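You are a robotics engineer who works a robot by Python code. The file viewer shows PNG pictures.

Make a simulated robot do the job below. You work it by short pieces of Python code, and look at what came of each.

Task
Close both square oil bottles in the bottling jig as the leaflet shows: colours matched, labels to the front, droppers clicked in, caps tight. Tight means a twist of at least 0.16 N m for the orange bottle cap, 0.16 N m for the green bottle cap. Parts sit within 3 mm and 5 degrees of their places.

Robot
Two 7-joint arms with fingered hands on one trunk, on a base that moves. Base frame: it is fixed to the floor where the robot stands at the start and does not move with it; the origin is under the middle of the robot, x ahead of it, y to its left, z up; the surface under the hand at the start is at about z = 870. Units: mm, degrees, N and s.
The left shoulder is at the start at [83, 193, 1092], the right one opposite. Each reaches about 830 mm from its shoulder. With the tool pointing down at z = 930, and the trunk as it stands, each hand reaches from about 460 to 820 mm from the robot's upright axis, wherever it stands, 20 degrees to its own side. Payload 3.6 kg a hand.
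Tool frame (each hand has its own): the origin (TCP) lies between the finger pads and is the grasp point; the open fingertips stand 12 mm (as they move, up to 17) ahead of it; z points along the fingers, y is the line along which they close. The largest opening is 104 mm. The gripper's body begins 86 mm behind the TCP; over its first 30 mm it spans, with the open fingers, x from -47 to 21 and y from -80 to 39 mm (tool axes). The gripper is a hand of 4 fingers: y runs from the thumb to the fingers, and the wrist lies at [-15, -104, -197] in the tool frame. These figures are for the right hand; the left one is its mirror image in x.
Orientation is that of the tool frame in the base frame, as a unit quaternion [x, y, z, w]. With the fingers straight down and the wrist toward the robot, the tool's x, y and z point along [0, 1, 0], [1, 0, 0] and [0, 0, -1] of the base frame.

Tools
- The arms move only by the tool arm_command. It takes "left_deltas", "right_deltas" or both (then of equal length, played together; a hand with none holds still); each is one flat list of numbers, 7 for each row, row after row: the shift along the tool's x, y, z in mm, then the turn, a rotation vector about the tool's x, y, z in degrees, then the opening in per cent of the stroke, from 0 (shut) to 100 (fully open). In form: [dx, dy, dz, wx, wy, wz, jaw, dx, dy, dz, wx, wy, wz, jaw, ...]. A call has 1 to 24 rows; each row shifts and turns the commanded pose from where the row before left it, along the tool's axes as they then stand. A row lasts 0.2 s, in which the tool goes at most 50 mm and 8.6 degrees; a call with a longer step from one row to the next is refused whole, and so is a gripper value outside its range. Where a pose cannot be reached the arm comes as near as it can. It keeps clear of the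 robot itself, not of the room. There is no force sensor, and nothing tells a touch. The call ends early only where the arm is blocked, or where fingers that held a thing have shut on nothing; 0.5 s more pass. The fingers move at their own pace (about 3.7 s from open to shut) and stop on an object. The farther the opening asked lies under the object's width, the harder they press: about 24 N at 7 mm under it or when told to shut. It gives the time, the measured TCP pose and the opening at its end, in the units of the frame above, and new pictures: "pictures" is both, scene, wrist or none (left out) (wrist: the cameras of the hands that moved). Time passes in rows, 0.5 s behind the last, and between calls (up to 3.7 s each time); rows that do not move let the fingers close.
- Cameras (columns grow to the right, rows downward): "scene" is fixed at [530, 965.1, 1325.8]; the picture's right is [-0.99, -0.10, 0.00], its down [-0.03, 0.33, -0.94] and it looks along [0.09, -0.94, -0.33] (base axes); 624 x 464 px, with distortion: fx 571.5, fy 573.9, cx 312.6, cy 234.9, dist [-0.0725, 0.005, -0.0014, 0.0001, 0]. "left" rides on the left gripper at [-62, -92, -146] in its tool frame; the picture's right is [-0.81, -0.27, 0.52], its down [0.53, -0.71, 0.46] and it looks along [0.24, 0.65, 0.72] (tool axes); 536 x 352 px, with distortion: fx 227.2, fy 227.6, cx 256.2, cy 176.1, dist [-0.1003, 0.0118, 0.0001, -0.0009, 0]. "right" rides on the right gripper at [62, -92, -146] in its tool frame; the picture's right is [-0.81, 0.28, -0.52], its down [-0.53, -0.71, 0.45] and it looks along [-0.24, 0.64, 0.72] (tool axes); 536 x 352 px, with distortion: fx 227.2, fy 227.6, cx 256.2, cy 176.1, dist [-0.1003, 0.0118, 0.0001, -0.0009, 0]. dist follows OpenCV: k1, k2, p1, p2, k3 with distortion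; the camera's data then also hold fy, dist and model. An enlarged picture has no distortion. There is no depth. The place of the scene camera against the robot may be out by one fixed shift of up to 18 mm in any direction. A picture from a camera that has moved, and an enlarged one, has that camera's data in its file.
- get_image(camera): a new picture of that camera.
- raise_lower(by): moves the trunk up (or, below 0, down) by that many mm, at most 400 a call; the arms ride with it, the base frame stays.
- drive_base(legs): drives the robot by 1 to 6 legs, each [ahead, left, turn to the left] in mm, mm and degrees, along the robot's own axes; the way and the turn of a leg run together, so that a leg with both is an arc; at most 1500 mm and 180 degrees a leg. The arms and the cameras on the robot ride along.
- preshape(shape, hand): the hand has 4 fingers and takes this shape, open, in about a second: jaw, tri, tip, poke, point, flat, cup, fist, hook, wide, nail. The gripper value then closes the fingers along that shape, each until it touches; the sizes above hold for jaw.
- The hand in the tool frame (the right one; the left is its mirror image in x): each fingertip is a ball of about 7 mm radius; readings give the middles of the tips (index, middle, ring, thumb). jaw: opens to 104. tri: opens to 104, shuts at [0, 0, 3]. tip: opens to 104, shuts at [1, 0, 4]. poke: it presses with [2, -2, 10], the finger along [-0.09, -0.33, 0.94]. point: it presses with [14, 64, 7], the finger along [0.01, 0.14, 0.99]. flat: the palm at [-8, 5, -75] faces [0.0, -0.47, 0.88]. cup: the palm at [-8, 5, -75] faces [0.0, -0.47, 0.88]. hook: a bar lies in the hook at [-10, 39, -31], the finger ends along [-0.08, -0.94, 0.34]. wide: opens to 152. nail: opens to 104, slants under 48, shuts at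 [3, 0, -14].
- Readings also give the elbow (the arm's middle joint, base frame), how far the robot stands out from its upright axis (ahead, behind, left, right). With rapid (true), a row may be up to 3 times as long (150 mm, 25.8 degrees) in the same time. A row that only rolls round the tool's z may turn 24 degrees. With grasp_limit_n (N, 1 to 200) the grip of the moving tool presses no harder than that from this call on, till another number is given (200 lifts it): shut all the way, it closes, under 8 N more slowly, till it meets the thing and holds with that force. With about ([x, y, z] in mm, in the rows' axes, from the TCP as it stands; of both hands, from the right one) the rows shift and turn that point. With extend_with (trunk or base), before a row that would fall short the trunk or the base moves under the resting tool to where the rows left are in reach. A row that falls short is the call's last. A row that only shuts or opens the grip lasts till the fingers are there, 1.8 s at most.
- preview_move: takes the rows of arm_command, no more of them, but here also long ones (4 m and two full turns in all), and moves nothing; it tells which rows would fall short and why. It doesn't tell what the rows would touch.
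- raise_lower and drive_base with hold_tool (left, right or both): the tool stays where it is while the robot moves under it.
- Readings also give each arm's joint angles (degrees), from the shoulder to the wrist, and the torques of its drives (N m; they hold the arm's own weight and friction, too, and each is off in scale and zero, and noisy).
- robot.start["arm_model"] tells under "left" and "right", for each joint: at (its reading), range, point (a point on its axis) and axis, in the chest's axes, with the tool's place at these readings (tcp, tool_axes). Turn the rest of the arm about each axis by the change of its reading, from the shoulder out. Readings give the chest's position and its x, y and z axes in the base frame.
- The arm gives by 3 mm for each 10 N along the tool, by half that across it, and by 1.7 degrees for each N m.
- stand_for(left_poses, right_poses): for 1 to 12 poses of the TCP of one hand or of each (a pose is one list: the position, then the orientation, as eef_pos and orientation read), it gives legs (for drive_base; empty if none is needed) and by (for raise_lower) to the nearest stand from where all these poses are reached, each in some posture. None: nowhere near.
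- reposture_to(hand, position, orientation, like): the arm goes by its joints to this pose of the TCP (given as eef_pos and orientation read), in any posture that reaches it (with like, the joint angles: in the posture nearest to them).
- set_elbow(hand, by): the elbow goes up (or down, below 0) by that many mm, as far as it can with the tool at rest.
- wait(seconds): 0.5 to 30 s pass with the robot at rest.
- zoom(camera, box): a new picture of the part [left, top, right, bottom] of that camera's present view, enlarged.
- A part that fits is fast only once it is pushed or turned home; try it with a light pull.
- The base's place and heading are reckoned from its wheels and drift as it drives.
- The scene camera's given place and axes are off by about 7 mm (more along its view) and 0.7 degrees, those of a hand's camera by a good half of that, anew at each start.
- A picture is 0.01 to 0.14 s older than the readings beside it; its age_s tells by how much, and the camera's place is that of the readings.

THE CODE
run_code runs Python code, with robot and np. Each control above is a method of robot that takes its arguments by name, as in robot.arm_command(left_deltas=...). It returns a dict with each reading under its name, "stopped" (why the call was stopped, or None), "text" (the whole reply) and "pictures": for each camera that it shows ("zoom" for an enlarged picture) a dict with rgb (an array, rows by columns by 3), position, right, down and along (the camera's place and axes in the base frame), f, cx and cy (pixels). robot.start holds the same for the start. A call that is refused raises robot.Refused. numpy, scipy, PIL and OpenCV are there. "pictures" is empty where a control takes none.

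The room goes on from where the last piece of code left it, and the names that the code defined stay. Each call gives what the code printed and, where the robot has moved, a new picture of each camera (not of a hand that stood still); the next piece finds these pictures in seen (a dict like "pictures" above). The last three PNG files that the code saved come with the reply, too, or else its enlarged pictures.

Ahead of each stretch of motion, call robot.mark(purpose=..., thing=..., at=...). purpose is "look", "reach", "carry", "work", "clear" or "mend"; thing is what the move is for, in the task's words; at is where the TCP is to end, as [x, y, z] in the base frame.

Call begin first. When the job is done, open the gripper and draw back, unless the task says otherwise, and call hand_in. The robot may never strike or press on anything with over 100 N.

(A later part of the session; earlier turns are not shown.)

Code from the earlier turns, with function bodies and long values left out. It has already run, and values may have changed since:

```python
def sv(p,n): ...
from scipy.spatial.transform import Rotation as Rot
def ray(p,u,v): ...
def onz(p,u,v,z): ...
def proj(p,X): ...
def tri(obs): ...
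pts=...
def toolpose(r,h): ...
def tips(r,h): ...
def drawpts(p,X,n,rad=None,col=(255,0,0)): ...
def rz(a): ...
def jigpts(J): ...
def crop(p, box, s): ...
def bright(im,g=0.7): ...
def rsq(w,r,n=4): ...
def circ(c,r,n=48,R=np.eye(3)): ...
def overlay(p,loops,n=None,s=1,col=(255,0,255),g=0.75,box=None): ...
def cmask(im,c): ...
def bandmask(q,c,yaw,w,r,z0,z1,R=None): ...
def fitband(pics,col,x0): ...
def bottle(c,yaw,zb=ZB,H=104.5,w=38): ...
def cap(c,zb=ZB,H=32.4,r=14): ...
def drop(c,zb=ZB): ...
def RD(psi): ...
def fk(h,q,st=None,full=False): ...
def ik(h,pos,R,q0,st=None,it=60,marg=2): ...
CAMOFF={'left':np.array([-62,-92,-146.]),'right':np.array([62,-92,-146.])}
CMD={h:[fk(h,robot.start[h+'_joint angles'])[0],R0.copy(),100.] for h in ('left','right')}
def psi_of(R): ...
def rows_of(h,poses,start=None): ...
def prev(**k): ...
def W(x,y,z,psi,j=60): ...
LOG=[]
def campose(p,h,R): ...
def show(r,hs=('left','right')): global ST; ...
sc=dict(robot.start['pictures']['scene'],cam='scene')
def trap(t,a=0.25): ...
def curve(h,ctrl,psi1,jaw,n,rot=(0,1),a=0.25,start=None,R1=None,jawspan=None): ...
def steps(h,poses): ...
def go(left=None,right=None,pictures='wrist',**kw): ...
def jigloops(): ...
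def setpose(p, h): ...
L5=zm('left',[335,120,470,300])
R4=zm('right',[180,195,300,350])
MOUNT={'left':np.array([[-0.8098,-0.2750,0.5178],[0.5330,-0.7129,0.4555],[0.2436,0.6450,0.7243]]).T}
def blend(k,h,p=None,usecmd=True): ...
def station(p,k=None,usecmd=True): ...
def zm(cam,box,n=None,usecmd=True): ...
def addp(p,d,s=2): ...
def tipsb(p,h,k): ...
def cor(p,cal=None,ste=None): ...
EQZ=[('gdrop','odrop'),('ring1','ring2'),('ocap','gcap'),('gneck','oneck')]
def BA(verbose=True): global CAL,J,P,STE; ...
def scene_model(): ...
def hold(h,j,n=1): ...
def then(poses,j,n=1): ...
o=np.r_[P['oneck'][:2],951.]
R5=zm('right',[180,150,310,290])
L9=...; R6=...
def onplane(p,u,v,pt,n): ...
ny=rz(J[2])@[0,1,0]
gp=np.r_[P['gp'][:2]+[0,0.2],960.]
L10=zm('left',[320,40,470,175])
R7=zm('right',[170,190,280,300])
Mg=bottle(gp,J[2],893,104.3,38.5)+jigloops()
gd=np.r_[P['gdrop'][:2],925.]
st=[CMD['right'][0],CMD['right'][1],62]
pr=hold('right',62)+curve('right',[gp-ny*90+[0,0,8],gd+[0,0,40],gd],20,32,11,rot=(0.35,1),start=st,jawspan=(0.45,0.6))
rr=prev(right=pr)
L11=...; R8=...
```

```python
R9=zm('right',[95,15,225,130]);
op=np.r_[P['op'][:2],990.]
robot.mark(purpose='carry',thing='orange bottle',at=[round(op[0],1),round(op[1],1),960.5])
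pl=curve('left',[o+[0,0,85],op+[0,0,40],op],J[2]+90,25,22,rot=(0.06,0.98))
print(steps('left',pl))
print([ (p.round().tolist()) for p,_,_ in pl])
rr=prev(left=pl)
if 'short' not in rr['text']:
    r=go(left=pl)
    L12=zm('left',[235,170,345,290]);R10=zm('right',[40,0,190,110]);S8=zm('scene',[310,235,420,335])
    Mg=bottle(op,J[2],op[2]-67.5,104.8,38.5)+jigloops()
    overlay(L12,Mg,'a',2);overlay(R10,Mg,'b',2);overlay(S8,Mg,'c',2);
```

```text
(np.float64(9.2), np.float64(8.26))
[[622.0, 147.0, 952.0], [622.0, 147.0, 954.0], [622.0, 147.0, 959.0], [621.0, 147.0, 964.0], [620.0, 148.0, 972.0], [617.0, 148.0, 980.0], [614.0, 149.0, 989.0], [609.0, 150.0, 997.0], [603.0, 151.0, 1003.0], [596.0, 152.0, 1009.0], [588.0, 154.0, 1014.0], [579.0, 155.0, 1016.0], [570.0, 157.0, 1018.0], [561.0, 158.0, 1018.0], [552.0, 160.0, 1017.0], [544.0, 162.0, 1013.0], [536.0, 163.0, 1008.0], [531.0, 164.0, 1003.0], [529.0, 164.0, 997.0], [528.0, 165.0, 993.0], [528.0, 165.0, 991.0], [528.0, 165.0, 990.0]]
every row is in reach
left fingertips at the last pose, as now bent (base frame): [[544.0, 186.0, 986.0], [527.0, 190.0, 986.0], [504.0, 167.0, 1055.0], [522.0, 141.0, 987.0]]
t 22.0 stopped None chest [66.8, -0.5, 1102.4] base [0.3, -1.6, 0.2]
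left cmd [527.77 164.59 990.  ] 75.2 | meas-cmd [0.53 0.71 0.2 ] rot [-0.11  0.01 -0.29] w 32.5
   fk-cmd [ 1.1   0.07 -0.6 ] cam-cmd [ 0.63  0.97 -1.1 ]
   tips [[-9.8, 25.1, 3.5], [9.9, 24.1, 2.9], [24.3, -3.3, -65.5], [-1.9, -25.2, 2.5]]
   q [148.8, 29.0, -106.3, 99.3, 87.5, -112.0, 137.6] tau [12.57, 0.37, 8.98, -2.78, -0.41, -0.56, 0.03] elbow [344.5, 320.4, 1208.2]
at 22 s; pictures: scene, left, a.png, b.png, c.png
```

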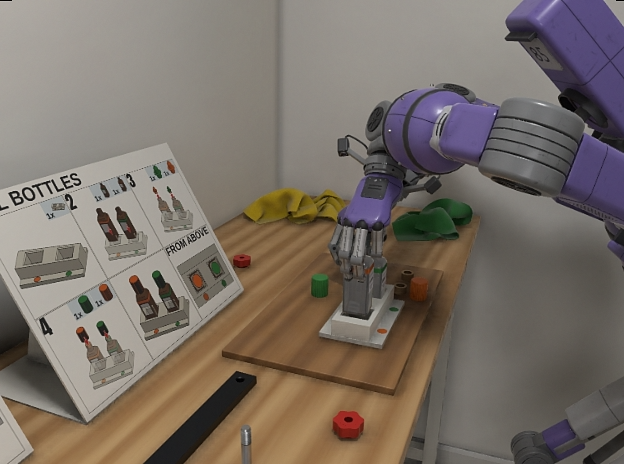

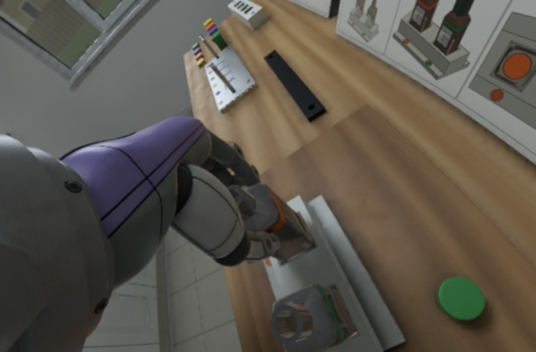

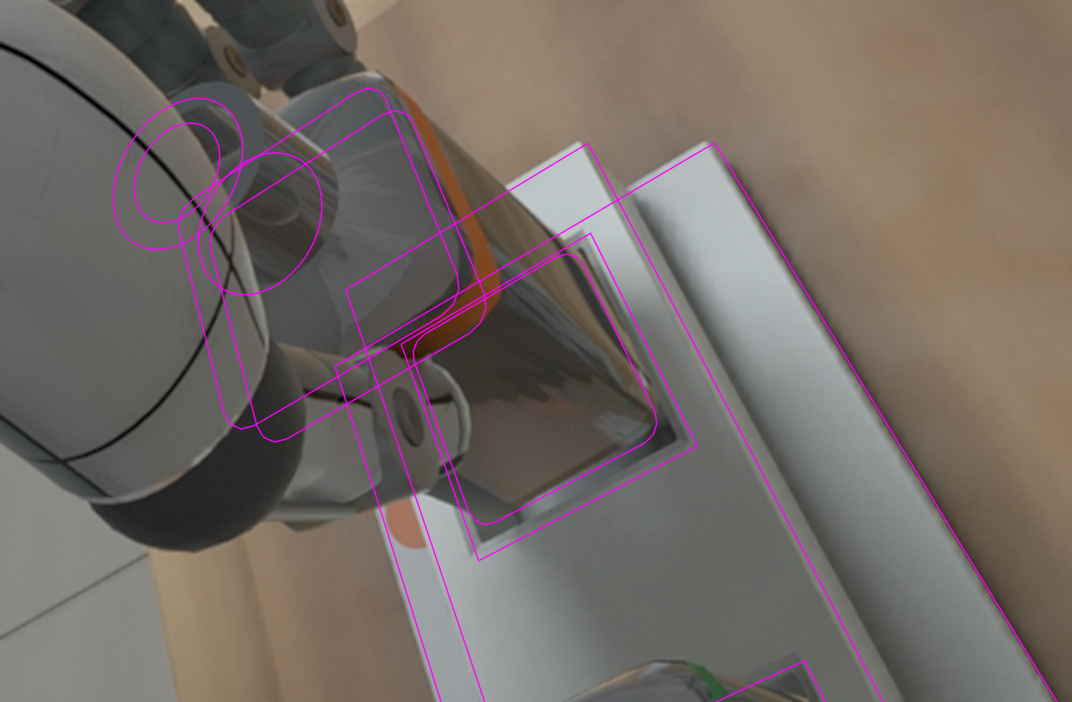

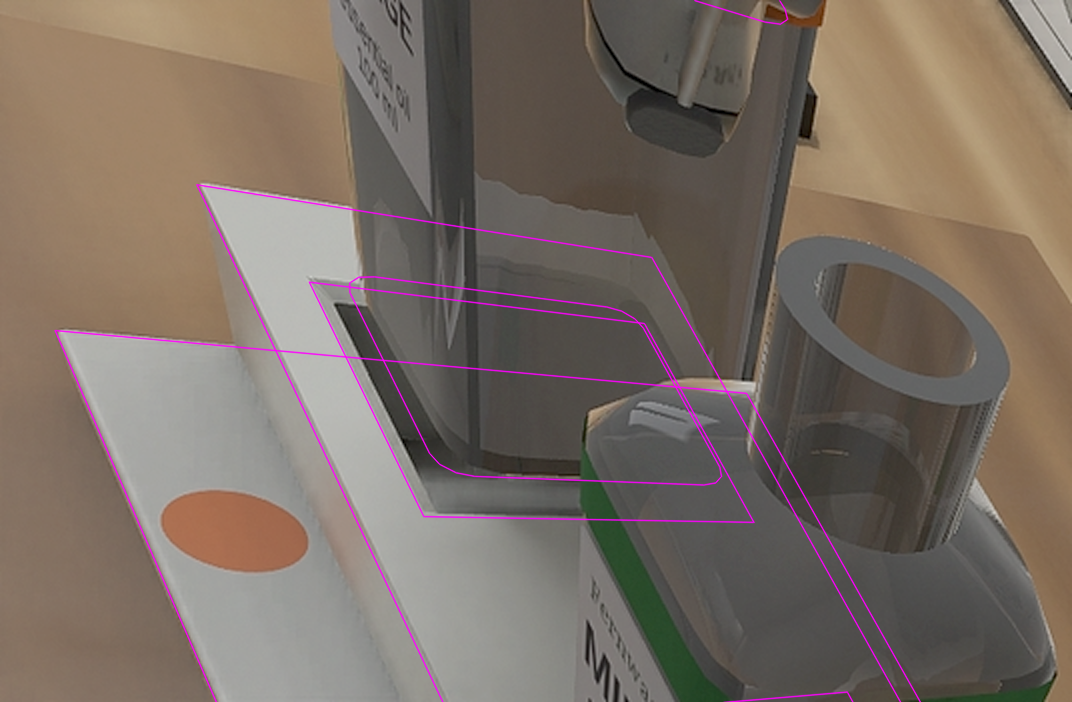

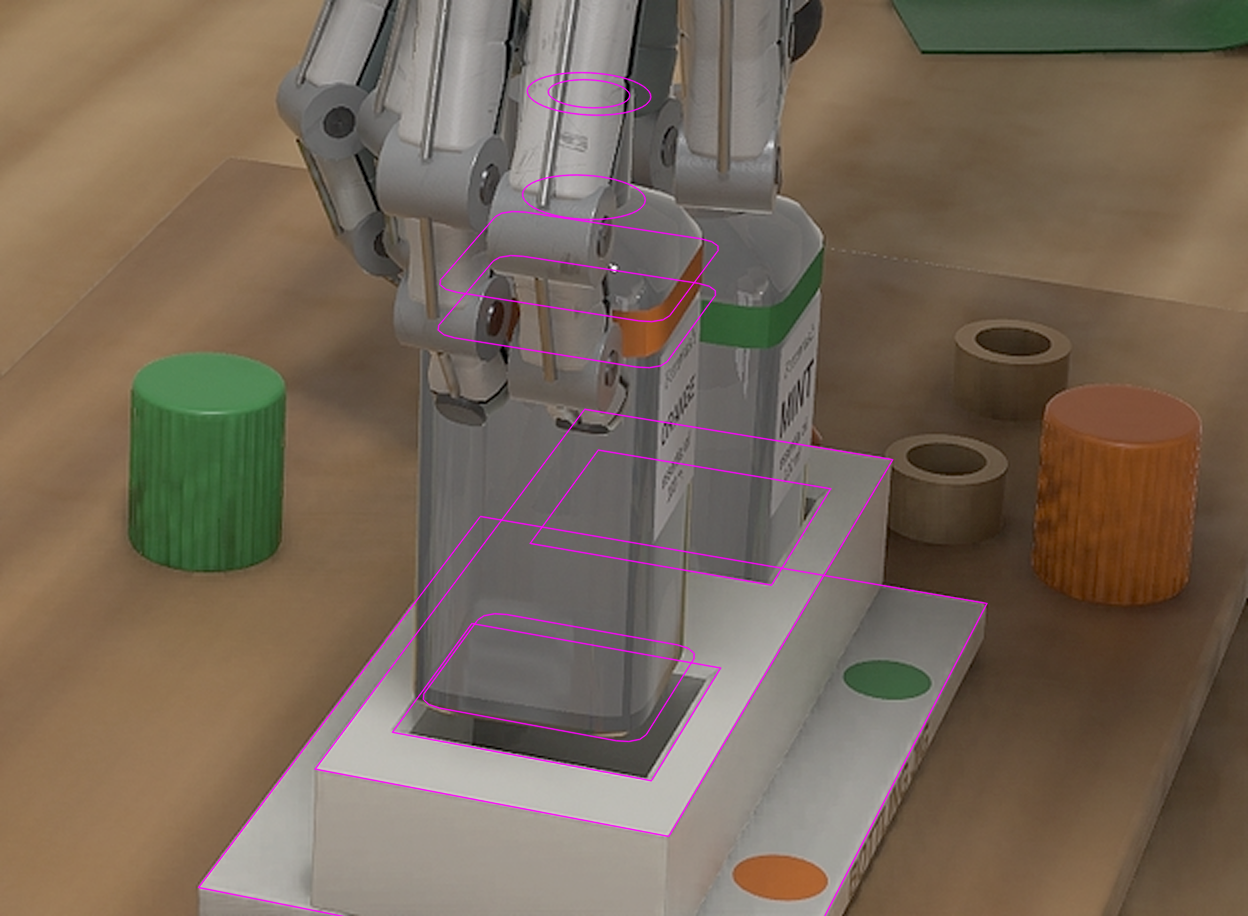

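```python
def tilt(rx,ry): return Rot.from_rotvec([rx,ry,0],degrees=True).as_matrix()
Rt=tilt(0,-1.1)@RD(J[2]+90)
o2=op+[-2.5,0.3,0]
pl=[(op+[-1.6,0.2,-0.7],tilt(0,-0.7)@RD(J[2]+90),25)]+[(np.r_[o2[:2],z],Rt,25) for z in (987.5,983,976,969,963.5,960.5)]
r=go(left=pl)
R11=zm('right',[40,0,190,110]);S9=zm('scene',[310,235,420,335])
Mg=bottle(op,J[2],893.8,104.8,38.5)+jigloops()
overlay(R11,Mg,'b',2);overlay(S9,Mg,'c',1.5);
```

```text
t 23.6 stopped None chest [66.7, -0.5, 1102.7] base [0.3, -1.6, 0.2]
left cmd [525.27 164.89 960.5 ] 75.2 | meas-cmd [1.43 0.31 0.4 ] rot [ 0.1   0.05 -0.16] w 32.7
   fk-cmd [ 1.92 -0.58 -0.21] cam-cmd [ 1.42 -0.38  0.03]
   tips [[-8.9, 23.6, 4.5], [9.9, 24.1, 2.9], [24.3, -3.3, -65.5], [0.0, -24.5, 2.4]]
   q [148.7, 28.8, -111.0, 102.3, 86.8, -107.1, 141.4] tau [11.65, 0.21, 8.05, -2.66, -0.26, -0.36, -0.09] elbow [344.3, 317.3, 1206.2]
at 24 s; pictures: scene, left, b.png, c.png
```

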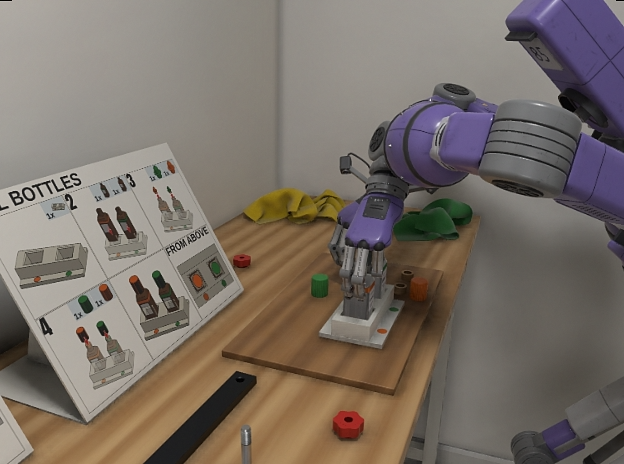

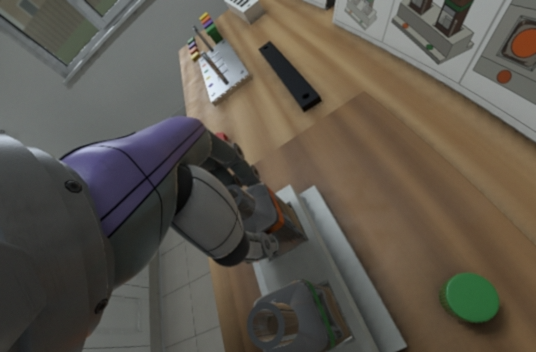

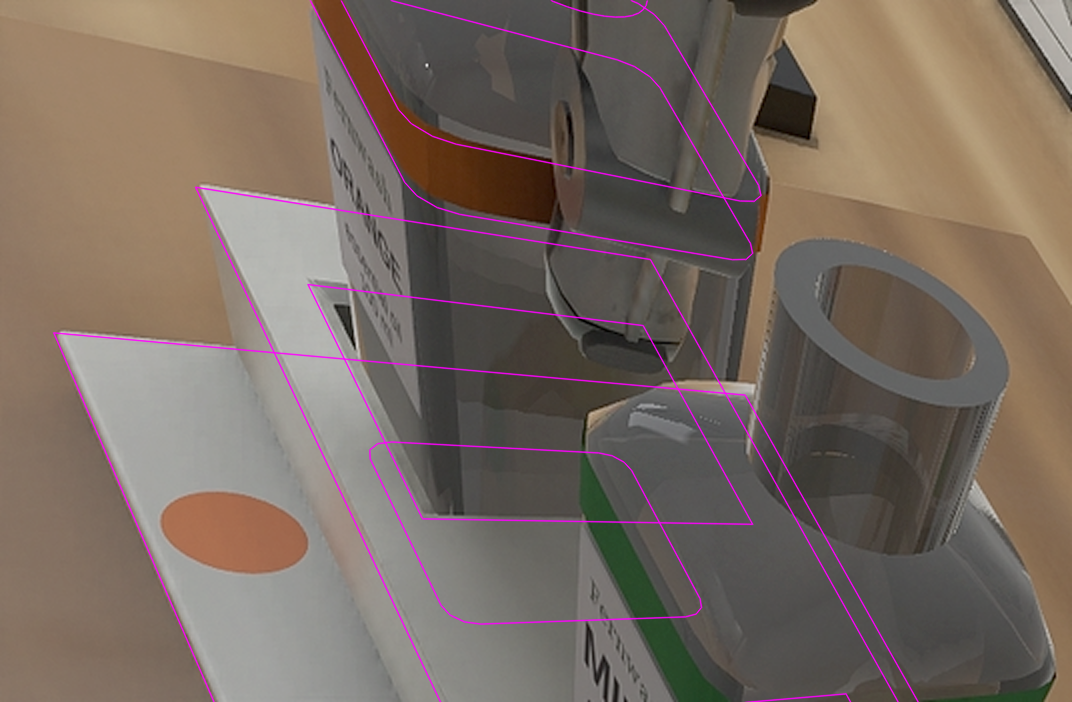

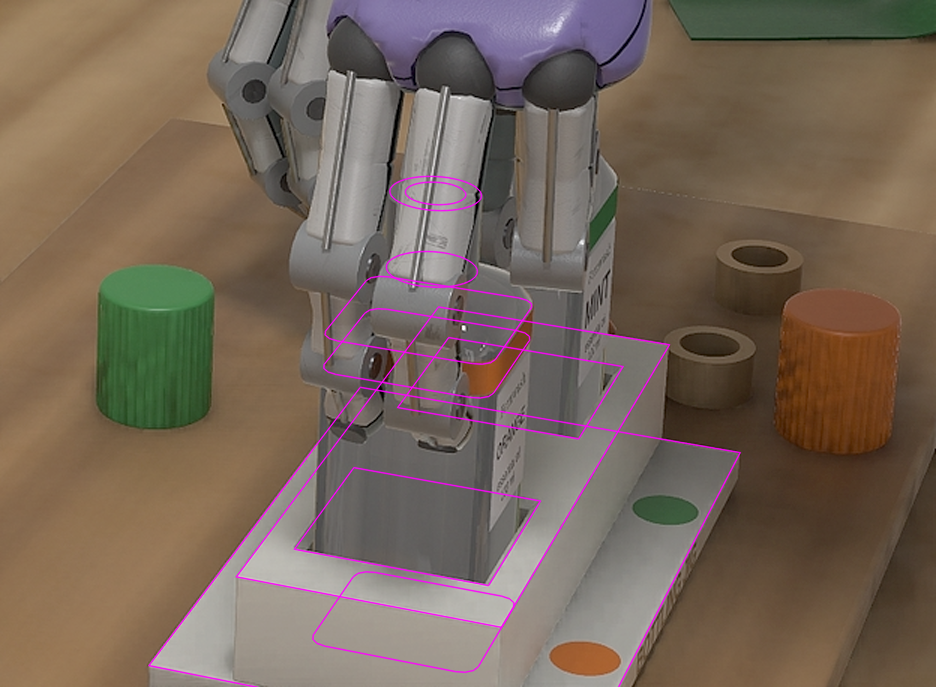

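```python
L13=zm('left',[235,260,345,352])
def vcam(h,p,R):
    q=dict(robot.start['pictures'][h]); q['position']=p+R@CAMOFF[h]; q['right'],q['down'],q['along']=(R@MOUNT[h]).T; return q
N=np.array([[507.5,87,1000],[528,164.6,1000]])
for x,y,z,psi in ((450,300,980,-30),(450,300,980,-45),(460,310,1000,-45),(460,320,1000,-60),(470,300,1000,-30),(480,320,980,-50),(450,320,980,-55),(450,280,990,-40)):
    p=np.array([x,y,z],float);q=vcam('left',p,RD(psi)); d=N-q['position']
    qq,e1,e2=ik('left',p,RD(psi),[121,57,-68,109,88,-74,13])
    O=fk('left',qq,None,True)[2]
    print((x,y,z,psi),'cam',q['position'].round(),proj(q,N).round().tolist(),'az',np.degrees(np.arctan2(d[:,1],d[:,0])).round(),'el',np.degrees(np.arctan2(d[:,2],np.hypot(d[:,0],d[:,1]))).round(),qq.round(),round(e1,1))
    print('    scene px knuckle',proj(cor(sc),[p+RD(psi)@[24,45,-85],p+RD(psi)@[15,-104,-197],O[4]]).round().tolist(),O[3].round(),O[5].round())
print(proj(cor(sc),N))
for pos in ([507.5,87,1012],[528,164.6,1012]):
  for psi in (20,0,-15):
    qq,e1,e2=ik('right',np.array(pos),RD(psi),ST['right_joint angles']);O=fk('right',qq,None,True)[2];print(pos,psi,qq.round(),round(e1,1),O[3].round(),O[5].round(),vcam('right',np.array(pos),RD(psi))['position'].round())
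```

```text
(450, 300, 980, -30) cam [ 339.  292. 1126.] [[324.0, 18.0], [271.0, 68.0]] az [-51. -34.] el [-25. -29.] [113.  87. -62. 122.  95. -68.   6.] 0.0
    scene px knuckle [[382.0, 255.0], [516.0, 184.0], [708.0, 277.0]] [ 125.  503. 1098.] [ 367.  365. 1177.]
(450, 300, 980, -45) cam [ 341.  321. 1126.] [[278.0, 35.0], [239.0, 84.0]] az [-55. -40.] el [-24. -27.] [112.  85. -61. 116. 106. -70. -15.] 0.0
    scene px knuckle [[384.0, 251.0], [501.0, 188.0], [697.0, 282.0]] [ 135.  501. 1096.] [ 387.  385. 1177.]
(460, 310, 1000, -45) cam [ 351.  331. 1146.] [[294.0, 41.0], [259.0, 89.0]] az [-57. -43.] el [-27. -31.] [114.  83. -60. 111. 107. -74. -16.] 0.0
    scene px knuckle [[377.0, 238.0], [495.0, 170.0], [689.0, 275.0]] [ 146.  499. 1097.] [ 397.  395. 1197.]
(460, 320, 1000, -60) cam [ 360.  369. 1146.] [[255.0, 56.0], [232.0, 100.0]] az [-62. -51.] el [-25. -29.] [113.  80. -59. 103. 115. -80. -35.] 0.0
    scene px knuckle [[381.0, 238.0], [475.0, 175.0], [673.0, 280.0]] [ 162.  496. 1094.] [ 421.  418. 1197.]
(470, 300, 1000, -30) cam [ 359.  292. 1146.] [[346.0, 33.0], [293.0, 84.0]] az [-54. -37.] el [-30. -35.] [116.  82. -61. 117.  96. -72.   5.] 0.0
    scene px knuckle [[367.0, 239.0], [499.0, 165.0], [682.0, 269.0]] [ 150.  498. 1098.] [ 387.  365. 1197.]
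(480, 320, 980, -50) cam [ 373.  351. 1126.] [[289.0, 24.0], [256.0, 72.0]] az [-63. -50.] el [-23. -28.] [112.  80. -61. 104. 108. -74. -26.] 0.0
    scene px knuckle [[361.0, 254.0], [468.0, 193.0], [667.0, 288.0]] [ 162.  495. 1090.] [ 424.  410. 1177.]
(450, 320, 980, -55) cam [ 346.  360. 1126.] [[255.0, 39.0], [226.0, 84.0]] az [-59. -47.] el [-22. -25.] [111.  85. -61. 108. 113. -74. -31.] 0.0
    scene px knuckle [[386.0, 254.0], [491.0, 195.0], [696.0, 288.0]] [ 139.  501. 1094.] [ 402.  414. 1177.]
(450, 280, 990, -40) cam [ 340.  292. 1136.] [[289.0, 47.0], [246.0, 98.0]] az [-51. -34.] el [-27. -31.] [114.  84. -61. 119. 101. -71.  -3.] 0.0
    scene px knuckle [[383.0, 239.0], [504.0, 173.0], [687.0, 272.0]] [ 144.  500. 1096.] [ 380.  359. 1187.]
[[374.08 245.28]
 [360.34 262.29]]
[507.5, 87, 1012] 20 [ 139.   16.  -87.  103. -107.   80. -110.] 0.0 [ 378. -249. 1181.] [ 415.   37. 1209.] [ 400.  114. 1158.]
[507.5, 87, 1012] 0 [ 144.   10.  -91.  100. -106.   89.  -90.] 0.0 [ 374. -216. 1204.] [ 403.   72. 1209.] [ 416.  149. 1158.]
[507.5, 87, 1012] -15 [ 148.    4.  -95.   95. -101.   94.  -76.] 0.0 [ 368. -188. 1222.] [ 403.  100. 1209.] [ 435.  171. 1158.]
[528, 164.6, 1012] 20 [ 140.    1.  -88.   85. -107.   78. -113.] 0.0 [ 381. -169. 1183.] [ 435.  115. 1209.] [ 420.  191. 1158.]
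[528, 164.6, 1012] 0 [ 143.   -5.  -92.   80. -106.   87.  -94.] 0.0 [ 371. -135. 1199.] [ 424.  150. 1209.] [ 436.  227. 1158.]
[528, 164.6, 1012] -15 [ 146.  -11.  -95.   73. -102.   93.  -83.] 0.0 [ 360. -105. 1207.] [ 423.  177. 1209.] [ 455.  248. 1158.]
at 24 s; pictures: 072_zoom.png
```

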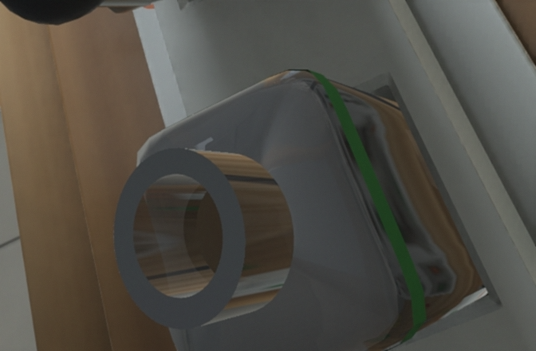

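```python
nx=rz(J[2])@[1,0,0]
lw=np.array([420,290,990.])
robot.mark(purpose='clear',thing='orange bottle',at=lw.tolist())
st=[CMD['left'][0],CMD['left'][1],58]
p0=CMD['left'][0]
a1=curve('left',[p0-nx*70+[0,0,45],[425,215,1020],lw],-38,58,20,rot=(0.2,1),start=st,a=0.15)
pl=hold('left',58)+a1
print(steps('left',pl))
for p,R,j in pl[:11]: print(R.T@(np.r_[op[:2],998.6]-p),R.T@(np.r_[gp[:2],998.6]-p))
rr=prev(left=pl)
```

```text
(np.float64(11.2), np.float64(8.04))
[ -3.2    0.53 -38.04] [ -3.15 -79.43 -38.44]
[ -4.76   0.52 -37.  ] [ -4.71 -79.44 -37.4 ]
[ -9.45   0.45 -33.9 ] [ -9.4  -79.51 -34.29]
[-17.29   0.14 -28.78] [-17.25 -79.82 -29.18]
[-26.78  -0.57 -22.79] [-26.73 -80.53 -23.18]
[-36.38  -0.42 -16.99] [-39.25 -80.33 -17.32]
[-45.98   3.24 -11.48] [-57.57 -75.88 -11.64]
[-55.05  10.07  -6.35] [-77.58 -66.66  -6.32]
[-63.25  18.76  -1.74] [-96.3  -54.05  -1.54]
[-70.37  29.08   2.18] [-113.27  -38.4     2.51]
[-76.18  40.73   5.23] [-128.11  -20.08    5.66]
every row is in reach
left fingertips at the last pose, as now bent (base frame): [[435.0, 269.0, 986.0], [446.0, 283.0, 987.0], [433.0, 312.0, 1055.0], [402.0, 306.0, 987.0]]
at 24 s; pictures: scene
```

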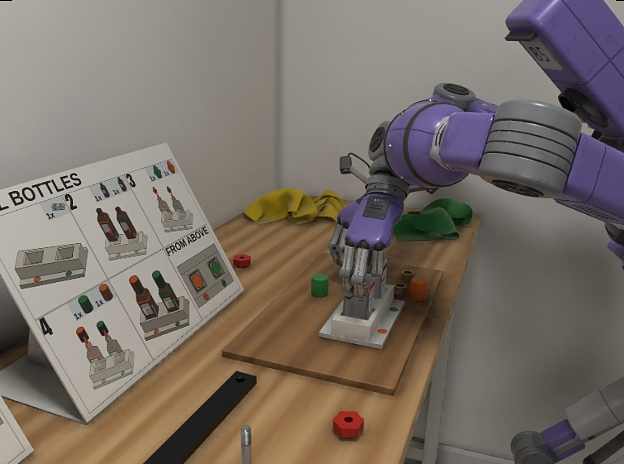

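```python
def intool(p,u,v,tool,x):
    t,R=tool; X=onplane(p,u,v,t+R[:,0]*x,R[:,0]); return R.T@(X-t)
a=intool(L10,726/2,238/2,R7['tool'],8);b=intool(R4,548/2,292/2,R4['tool'],8);print(a,b,intool(R7,681/2,341/2,R7['tool'],8))
if min(a[1],b[1])>-46:
    pl=[(p,R,54) for p,R,j in pl]
    r=go(left=pl)
    L14=zm('left',[200,0,330,110],'a');R12=zm('right',[60,0,200,100],'b');S10=zm('scene',[325,230,410,300],'c')
```

```text
[  8.   -34.19 -16.72] [  8.   -44.54 -14.65] [  8.   -32.06 -14.62]
t 29.1 stopped None chest [66.7, -0.5, 1102.6] base [0.3, -1.6, 0.2]
left cmd [420. 290. 990.] -38.0 | meas-cmd [ 1.8  0.  -0.9] rot [-0.16 -0.2  -0.05] w 56.3
   fk-cmd [ 1.81 -0.21 -0.52] cam-cmd [ 1.08  0.03 -0.68]
   tips [[-9.7, 34.4, 3.9], [9.4, 34.7, 4.0], [25.5, -6.8, -54.9], [0.1, -36.2, 2.9]]
   q [143.9, 90.4, -91.1, 124.7, 102.7, -69.1, -2.1] tau [4.5, -3.36, 8.89, -1.87, 0.1, 0.49, -0.05] elbow [108.0, 506.8, 1100.6]
at 29 s; pictures: scene, left, a.png, b.png, c.png
```

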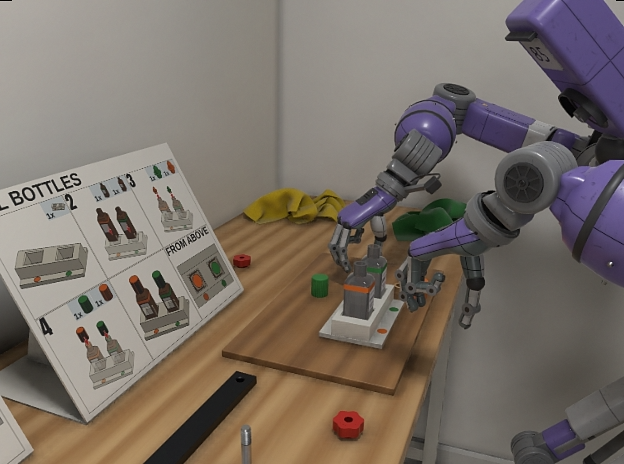

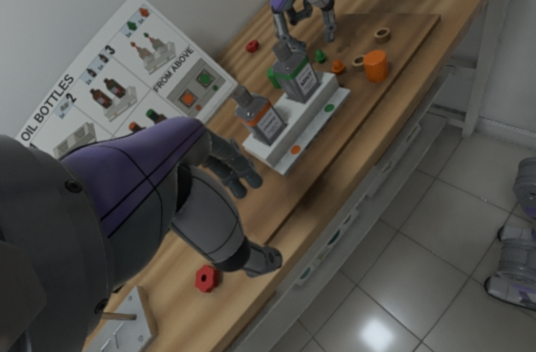

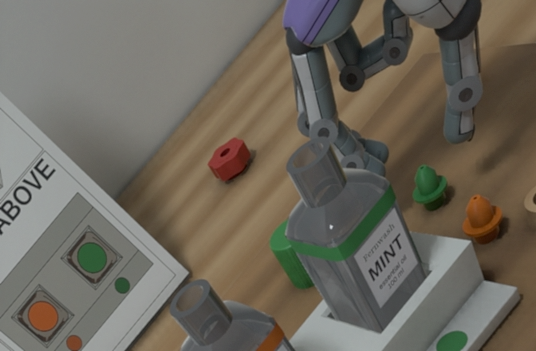

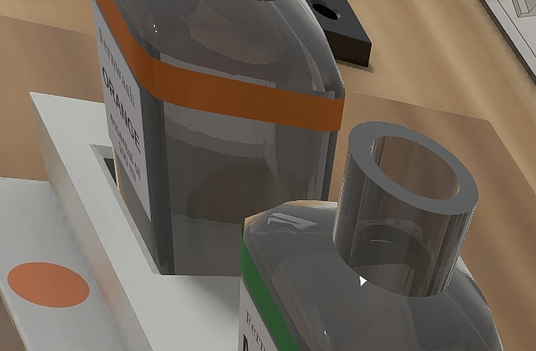

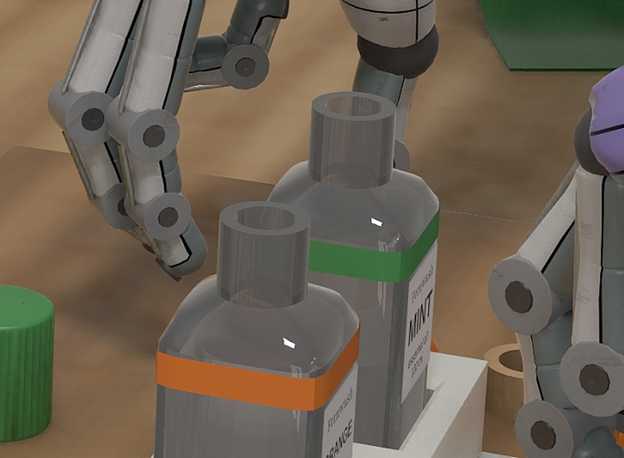

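```python
addp(L14,dict(gneck2=(309,156),oneck2=(190,300),gdrop=(424,168),odrop=(478,197),baseFR=(517,286),topFR=(471,240)),1)
addp(R12,dict(gneck2=(413,168),odot=(48,284),topFL=(29,91),opFL=(89,143)),1)
addp(S10,dict(gneck2=(353,106),oneck2=(265,218)),1)
addp(L11,dict(gneck2=(200,76),baseFR=(374,191),topFR=(313,156),gdot=(358,278),gdrop=(112,136),ocap=(423,48)),1)
addp(R8,dict(gdrop=(555,392),odrop=(139,443),topBR=(265,57),baseBR=(320,103)))
addp(R10,dict(topFL=(199,183),baseFL=(57,329),odot=(234,531),gneck2=(893,320)))
addp(L12,dict(topBL=(583,141),baseBL=(709,141),opBR=(690,443),opFR=(472,555),opBL=(585,230)))
addp(S8,dict(gcap=(209,382),ocap=(1122,415),ring1=(947,458),ring2=(1013,341)))
EQZ.append(('gneck2','oneck2'))
for o_ in pts.values():
    for p,_,_ in o_:
        if p['cam']!='scene': station(p,p['st'][1],False)
BA()
def zm(cam,box,n=None,usecmd=False):
    r=robot.zoom(camera=cam,box=[int(round(b)) for b in box])
    p=r['pictures']['zoom']; p['cam']=cam; station(p,None,usecmd)
    if n: sv(bright(p['rgb'],.8),n)
    return p
SZ={'scene':(624,464),'left':(536,352),'right':(536,352)}
def zat(cam,X,half):
    if cam=='scene': q=cor(sc)
    else:
        t,R=blend(len(LOG)-1,cam,None,False); q=cor(dict(vcam(cam,t,R),cam=cam))
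    u,v=proj(q,X)[0]; s=half*q['f']/np.linalg.norm(X-q['position']); Wd,Hh=SZ[cam]
    return zm(cam,[max(0,u-s),max(0,v-s),min(Wd,u+s),min(Hh,v+s)])
def dropm(tip,R=np.eye(3)):
    tip=np.array(tip,float)
    return [circ(tip+R@[0,0,z],r,R=R) for z,r in ((-25,6.4),(-16.2,10),(-14.2,10),(-14.2,6.1),(0,2.3))]
def neckm(c): return [circ(c,10),circ(c,6.7)]
Z=[zat('right',P['gdrop']-[0,0,10],22),zat('left',P['gdrop']-[20,-12,10],50),zat('scene',(P['gneck2']+P['oneck2'])/2,30)]
M=dropm(P['gdrop'])+dropm(P['odrop'])+neckm(P['gneck2'])+neckm(P['oneck2'])
for z,n in zip(Z,'abc'): overlay(z,M,n,1.5)
```

```text
101.16354222741633 439
{'scene': array([ 7.09,  8.04,  1.77,  0.18,  0.17, -1.06]), 'left': array([ 0.7 ,  0.48, -6.08, -0.19, -0.24,  0.21]), 'right': array([-1.99,  2.27,  4.05, -0.05, -0.13, -0.05])}
{'cx': 517.38, 'cy': 126.16, 'yaw': -14.68, 'L': 159.71, 'W': 59.77, 'zt': 918.23, 'Wb': 99.36, 'zb': 892.25, 'sp': 80.33, 'po': 44.7, 'dx': 40.11}
[1.59 1.25 1.74 0.07 0.09 0.07 0.57 0.59 0.66 0.1  0.1  0.09 0.5  0.57 0.65 0.11 0.09 0.08 0.28 0.28 0.09 0.27 0.18 0.74 0.23 0.77 0.18 0.11 0.12]
{('left', 0): array([ 0.1 , -0.02,  0.13, -0.  ,  0.01,  0.  ]), ('left', 1): array([ 0.09,  0.11,  0.29, -0.01, -0.05,  0.05]), ('left', 3): array([ 0.12,  0.05,  0.32, -0.01, -0.01,  0.02]), ('left', 5): array([-0.48,  0.01, -0.54,  0.01,  0.05, -0.05]), ('left', 6): array([ 0.19,  0.02, -0.05, -0.01,  0.01, -0.03]), ('left', 8): array([-0.05, -0.17, -0.26,  0.02, -0.02,  0.01]), ('right', 0): array([ 0.01, -0.16,  0.34,  0.04, -0.02, -0.01]), ('right', 1): array([-0.13,  0.01, -0.23, -0.03, -0.02,  0.04]), ('right', 2): array([ 0.07, -0.16,  0.06,  0.02,  0.01, -0.01]), ('right', 3): array([-0.03, -0.13,  0.08,  0.01,  0.01, -0.01]), ('right', 5): array([ 0.1 ,  0.18, -0.15, -0.03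,  0.01,  0.02]), ('right', 6): array([-0.05,  0.12,  0.05,  0.01, -0.01,  0.02]), ('right', 8): array([-0.02,  0.2 , -0.08, -0.02,  0.01, -0.05])}
gdrop [530.95 -15.45 908.51]
odrop [485.68  15.28 908.55]
ring1 [454.15   2.73 895.36]
ring2 [437.79 -60.22 895.42]
ocap [422.57  23.74 916.32]
gcap [598.33  34.53 916.39]
gneck [529.71 -96.99 988.39]
oneck [621.94 148.19 988.34]
gneck2 [507.28  87.04 998.21]
oneck2 [527.46 165.57 998.31]
op [527.56 165.02 918.23]
gp [507.2   87.31 918.23]
[('gdrop', ('scene', 0), [-0.0, 1.8]), ('gdrop', ('left', 5), [-2.3, 0.1]), ('odrop', ('left', 8), [-1.9, 0.8]), ('ring2', ('right', 0), [-1.9, -0.4]), ('topFR', ('right', 0), [2.2, -0.9]), ('baseFR', ('left', 0), [0.0, -2.9]), ('baseBR', ('right', 0), [-0.2, -2.3]), ('gpBR', ('right', 0), [0.4, 2.0]), ('known', ('scene', 0), [-0.1, -0.8]), ('known', ('scene', 0), [-1.2, 0.5]), ('known', ('scene', 0), [-0.4, -0.3]), ('known', ('scene', 0), [-1.4, 0.6]), ('known', ('left', 0), [1.7, 0.8]), ('known', ('left', 0), [1.3, 0.4]), ('known', ('left', 0), [1.0, -3.3]), ('known', ('right', 0), [0.9, -0.1]), ('known', ('right', 0), [1.6, 0.0]), ('known', ('right', 0), [1.0, -1.5])]
at 29 s; pictures: a.png, b.png, c.png
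```

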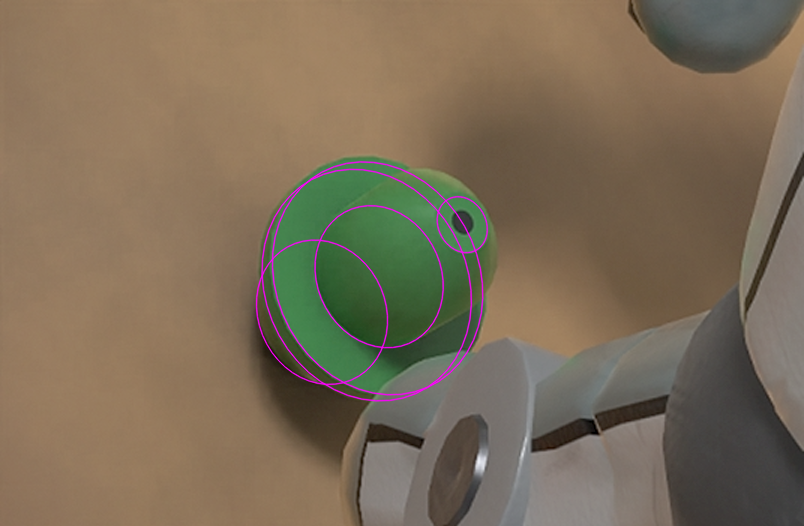

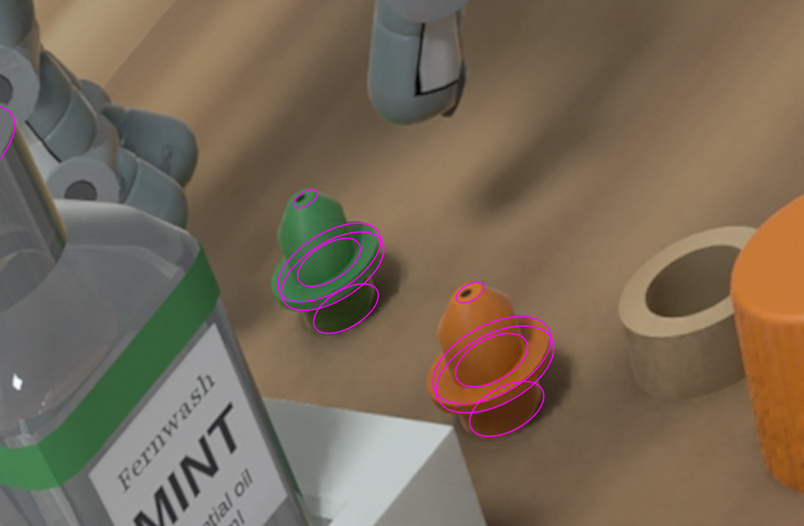

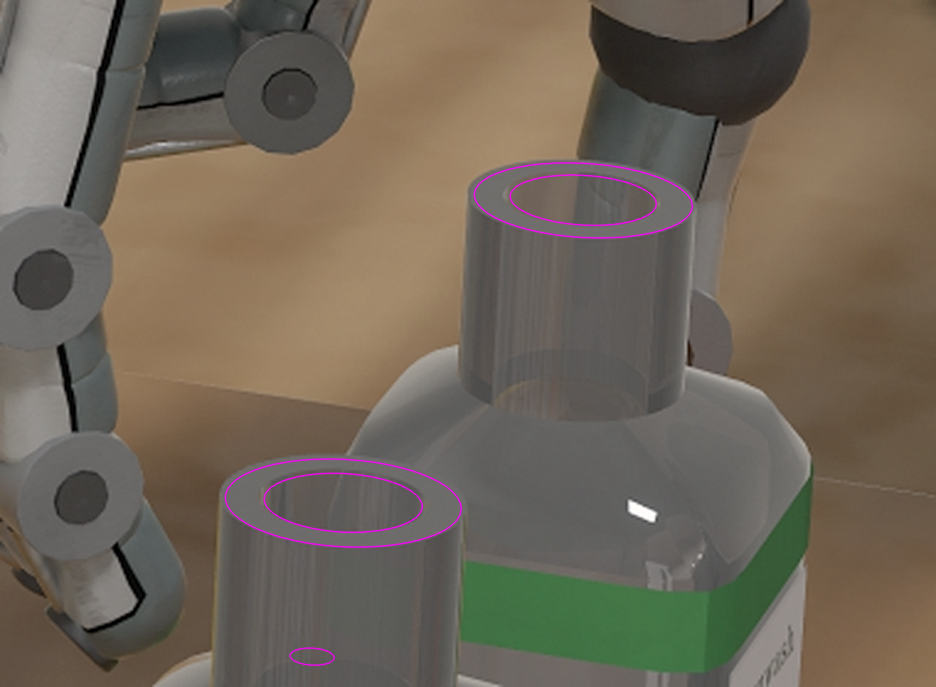

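```python
def anchor(h,ks=None):
    ks=ks or [len(LOG)-1]
    d=np.mean([blend(k,h,LOG[k][0]['pictures'].get(h),False)[0]-LOG[k][1][h][0] for k in ks],0)
    CMD[h][0]=CMD[h][0]+d; print('anchor',h,d)
for k in range(len(LOG)): print(k,[blend(k,h,LOG[k][0]['pictures'].get(h),False)[0]-LOG[k][1][h][0] for h in ('left','right')])
anchor('right',[5,6,7,8]);anchor('left',[8])
gd=np.r_[P['gdrop'][:2],904.8]-1.7*RD(20)[:,1]
robot.mark(purpose='reach',thing='green dropper',at=gd.round(1).tolist())
r=go(right=then(curve('right',[gd+[0,0,10],gd],20,22,4),0,2),grasp_limit_n=15)
Z=[zat('right',P['gdrop']-[0,0,10],28),zat('left',P['gdrop']-[0,0,5],35)]
M=dropm(P['gdrop'])
for z,n in zip(Z,'abc'): overlay(z,M,n,1.5)
```

```text
0 [array([ 0.63, -0.31, -0.08]), array([ 0.44, -0.25,  0.05])]
1 [array([-0.05, -0.14,  0.62]), array([ 0.58, -0.62,  0.35])]
2 [array([ 0.7 ,  0.52, -0.29]), array([ 0.92, -0.52,  0.29])]
3 [array([1.08, 0.3 , 0.42]), array([ 0.22, -0.11, -0.18])]
4 [array([1.04, 0.33, 0.46]), array([0.67, 0.77, 1.5 ])]
5 [array([ 1.49, -0.15, -0.37]), array([ 0.43, -0.44,  0.18])]
6 [array([ 0.87,  0.42, -0.57]), array([ 0.49, -0.68, -0.25])]
7 [array([ 1.75, -0.36, -0.05]), array([ 0.71, -0.66,  0.19])]
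8 [array([ 1.64,  0.06, -0.65]), array([ 0.48, -0.67,  0.  ])]
anchor right [ 0.53 -0.61  0.03]
anchor left [ 1.64  0.06 -0.65]
t 31.9 stopped None chest [66.6, -0.6, 1102.6] base [0.3, -1.6, 0.2]
right cmd [529.35 -16.03 904.8 ] 20.0 | meas-cmd [1.05 0.23 0.9 ] rot [-0.07 -0.09 -0.21] w 5.1
   fk-cmd [0.29 0.35 0.53] cam-cmd [0.65 0.37 2.01]
   tips [[7.7, 7.8, 4.1], [-8.2, 11.1, 4.9], [-25.0, -7.4, -61.6], [-0.1, -9.9, 3.7]]
   q [140.0, 32.1, -107.7, 114.2, -116.5, 60.8, -107.5] tau [14.65, 0.39, 7.9, 1.13, -0.59, -0.04, -0.04] elbow [350.4, -336.0, 1163.3]
at 32 s; pictures: scene, right, a.png, b.png
```

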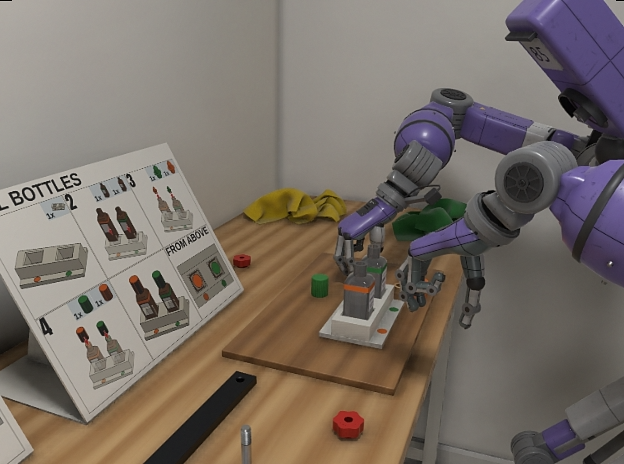

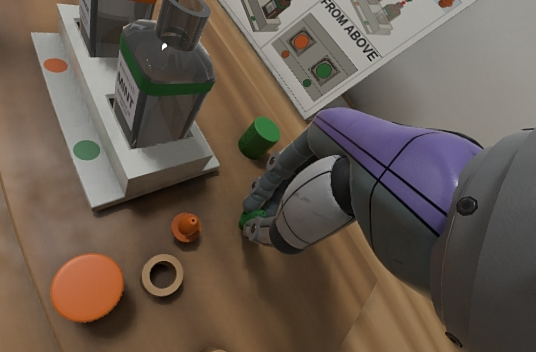

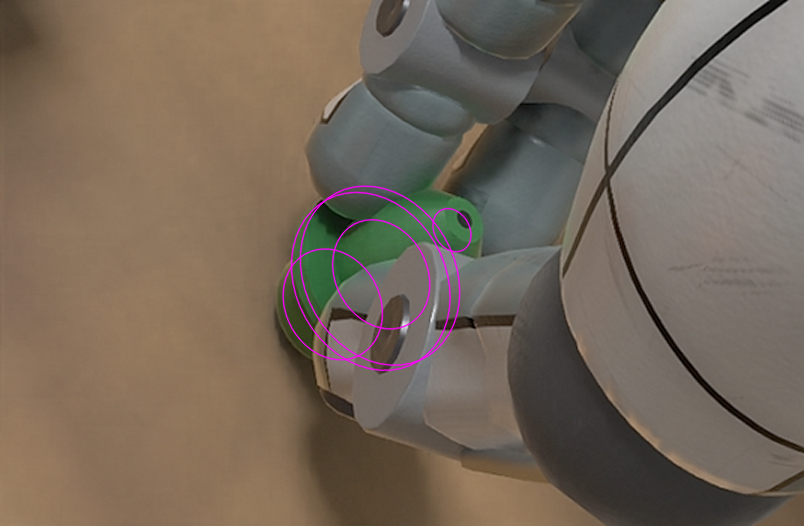

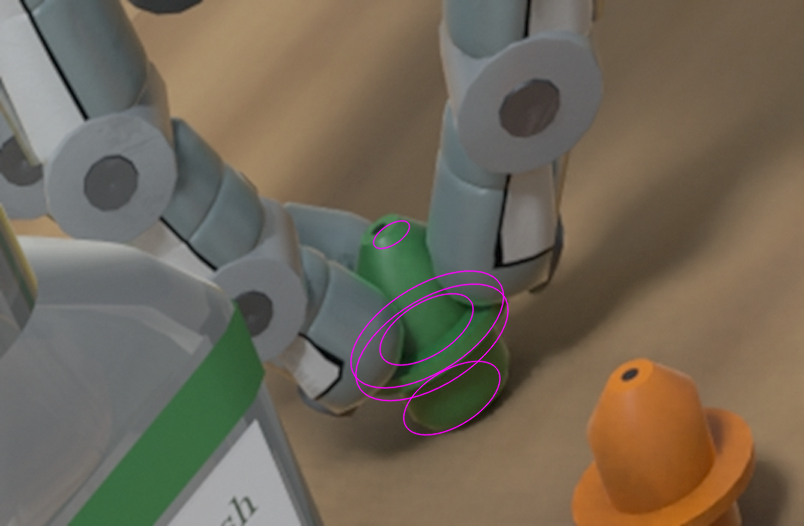

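```python
gh=np.r_[P['gneck2'][:2],1024.]-1.7*RD(20)[:,1]
robot.mark(purpose='carry',thing='green dropper',at=[round(gh[0],1),round(gh[1],1),1011])
pr=curve('right',[gd+[0,0,135],gh+[0,0,35],gh],20,0,11)
print(steps('right',pr),[p.round().tolist() for p,_,_ in pr])
r=go(right=pr)
tip=np.r_[P['gneck2'][:2],1027.5]
Z=[zat('right',tip-[0,0,20],26),zat('left',tip-[0,0,18],26),zat('scene',tip-[0,0,18],26)]
M=dropm(tip)+neckm(P['gneck2'])
for z,n in zip(Z,'abc'): overlay(z,neckm(P['gneck2']),n,2)
```

```text
(np.float64(24.6), np.float64(0.0)) [[529.0, -16.0, 909.0], [529.0, -15.0, 923.0], [529.0, -13.0, 945.0], [527.0, -7.0, 968.0], [525.0, 3.0, 991.0], [522.0, 16.0, 1011.0], [518.0, 34.0, 1027.0], [513.0, 56.0, 1038.0], [508.0, 77.0, 1038.0], [506.0, 86.0, 1028.0], [506.0, 86.0, 1024.0]]
t 34.5 stopped None chest [66.7, -0.5, 1102.7] base [0.3, -1.6, 0.2]
right cmd [ 505.68   86.46 1024.  ] 20.0 | meas-cmd [1.42 1.74 0.7 ] rot [-0.07 -0.09 -0.21] w 4.6
   fk-cmd [ 0.96  0.88 -0.23] cam-cmd [0.22 2.28 0.61]
   tips [[9.5, 7.3, 4.6], [-8.8, 11.8, 5.1], [-24.8, -5.4, -65.4], [-0.1, -9.9, 3.7]]
   q [151.8, 14.9, -98.2, 102.1, -98.1, 70.0, -107.9] tau [14.54, 2.57, 8.19, -0.45, -0.77, -0.03, -0.12] elbow [351.4, -245.1, 1237.1]
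at 35 s; pictures: scene, right, a.png, b.png, c.png
```

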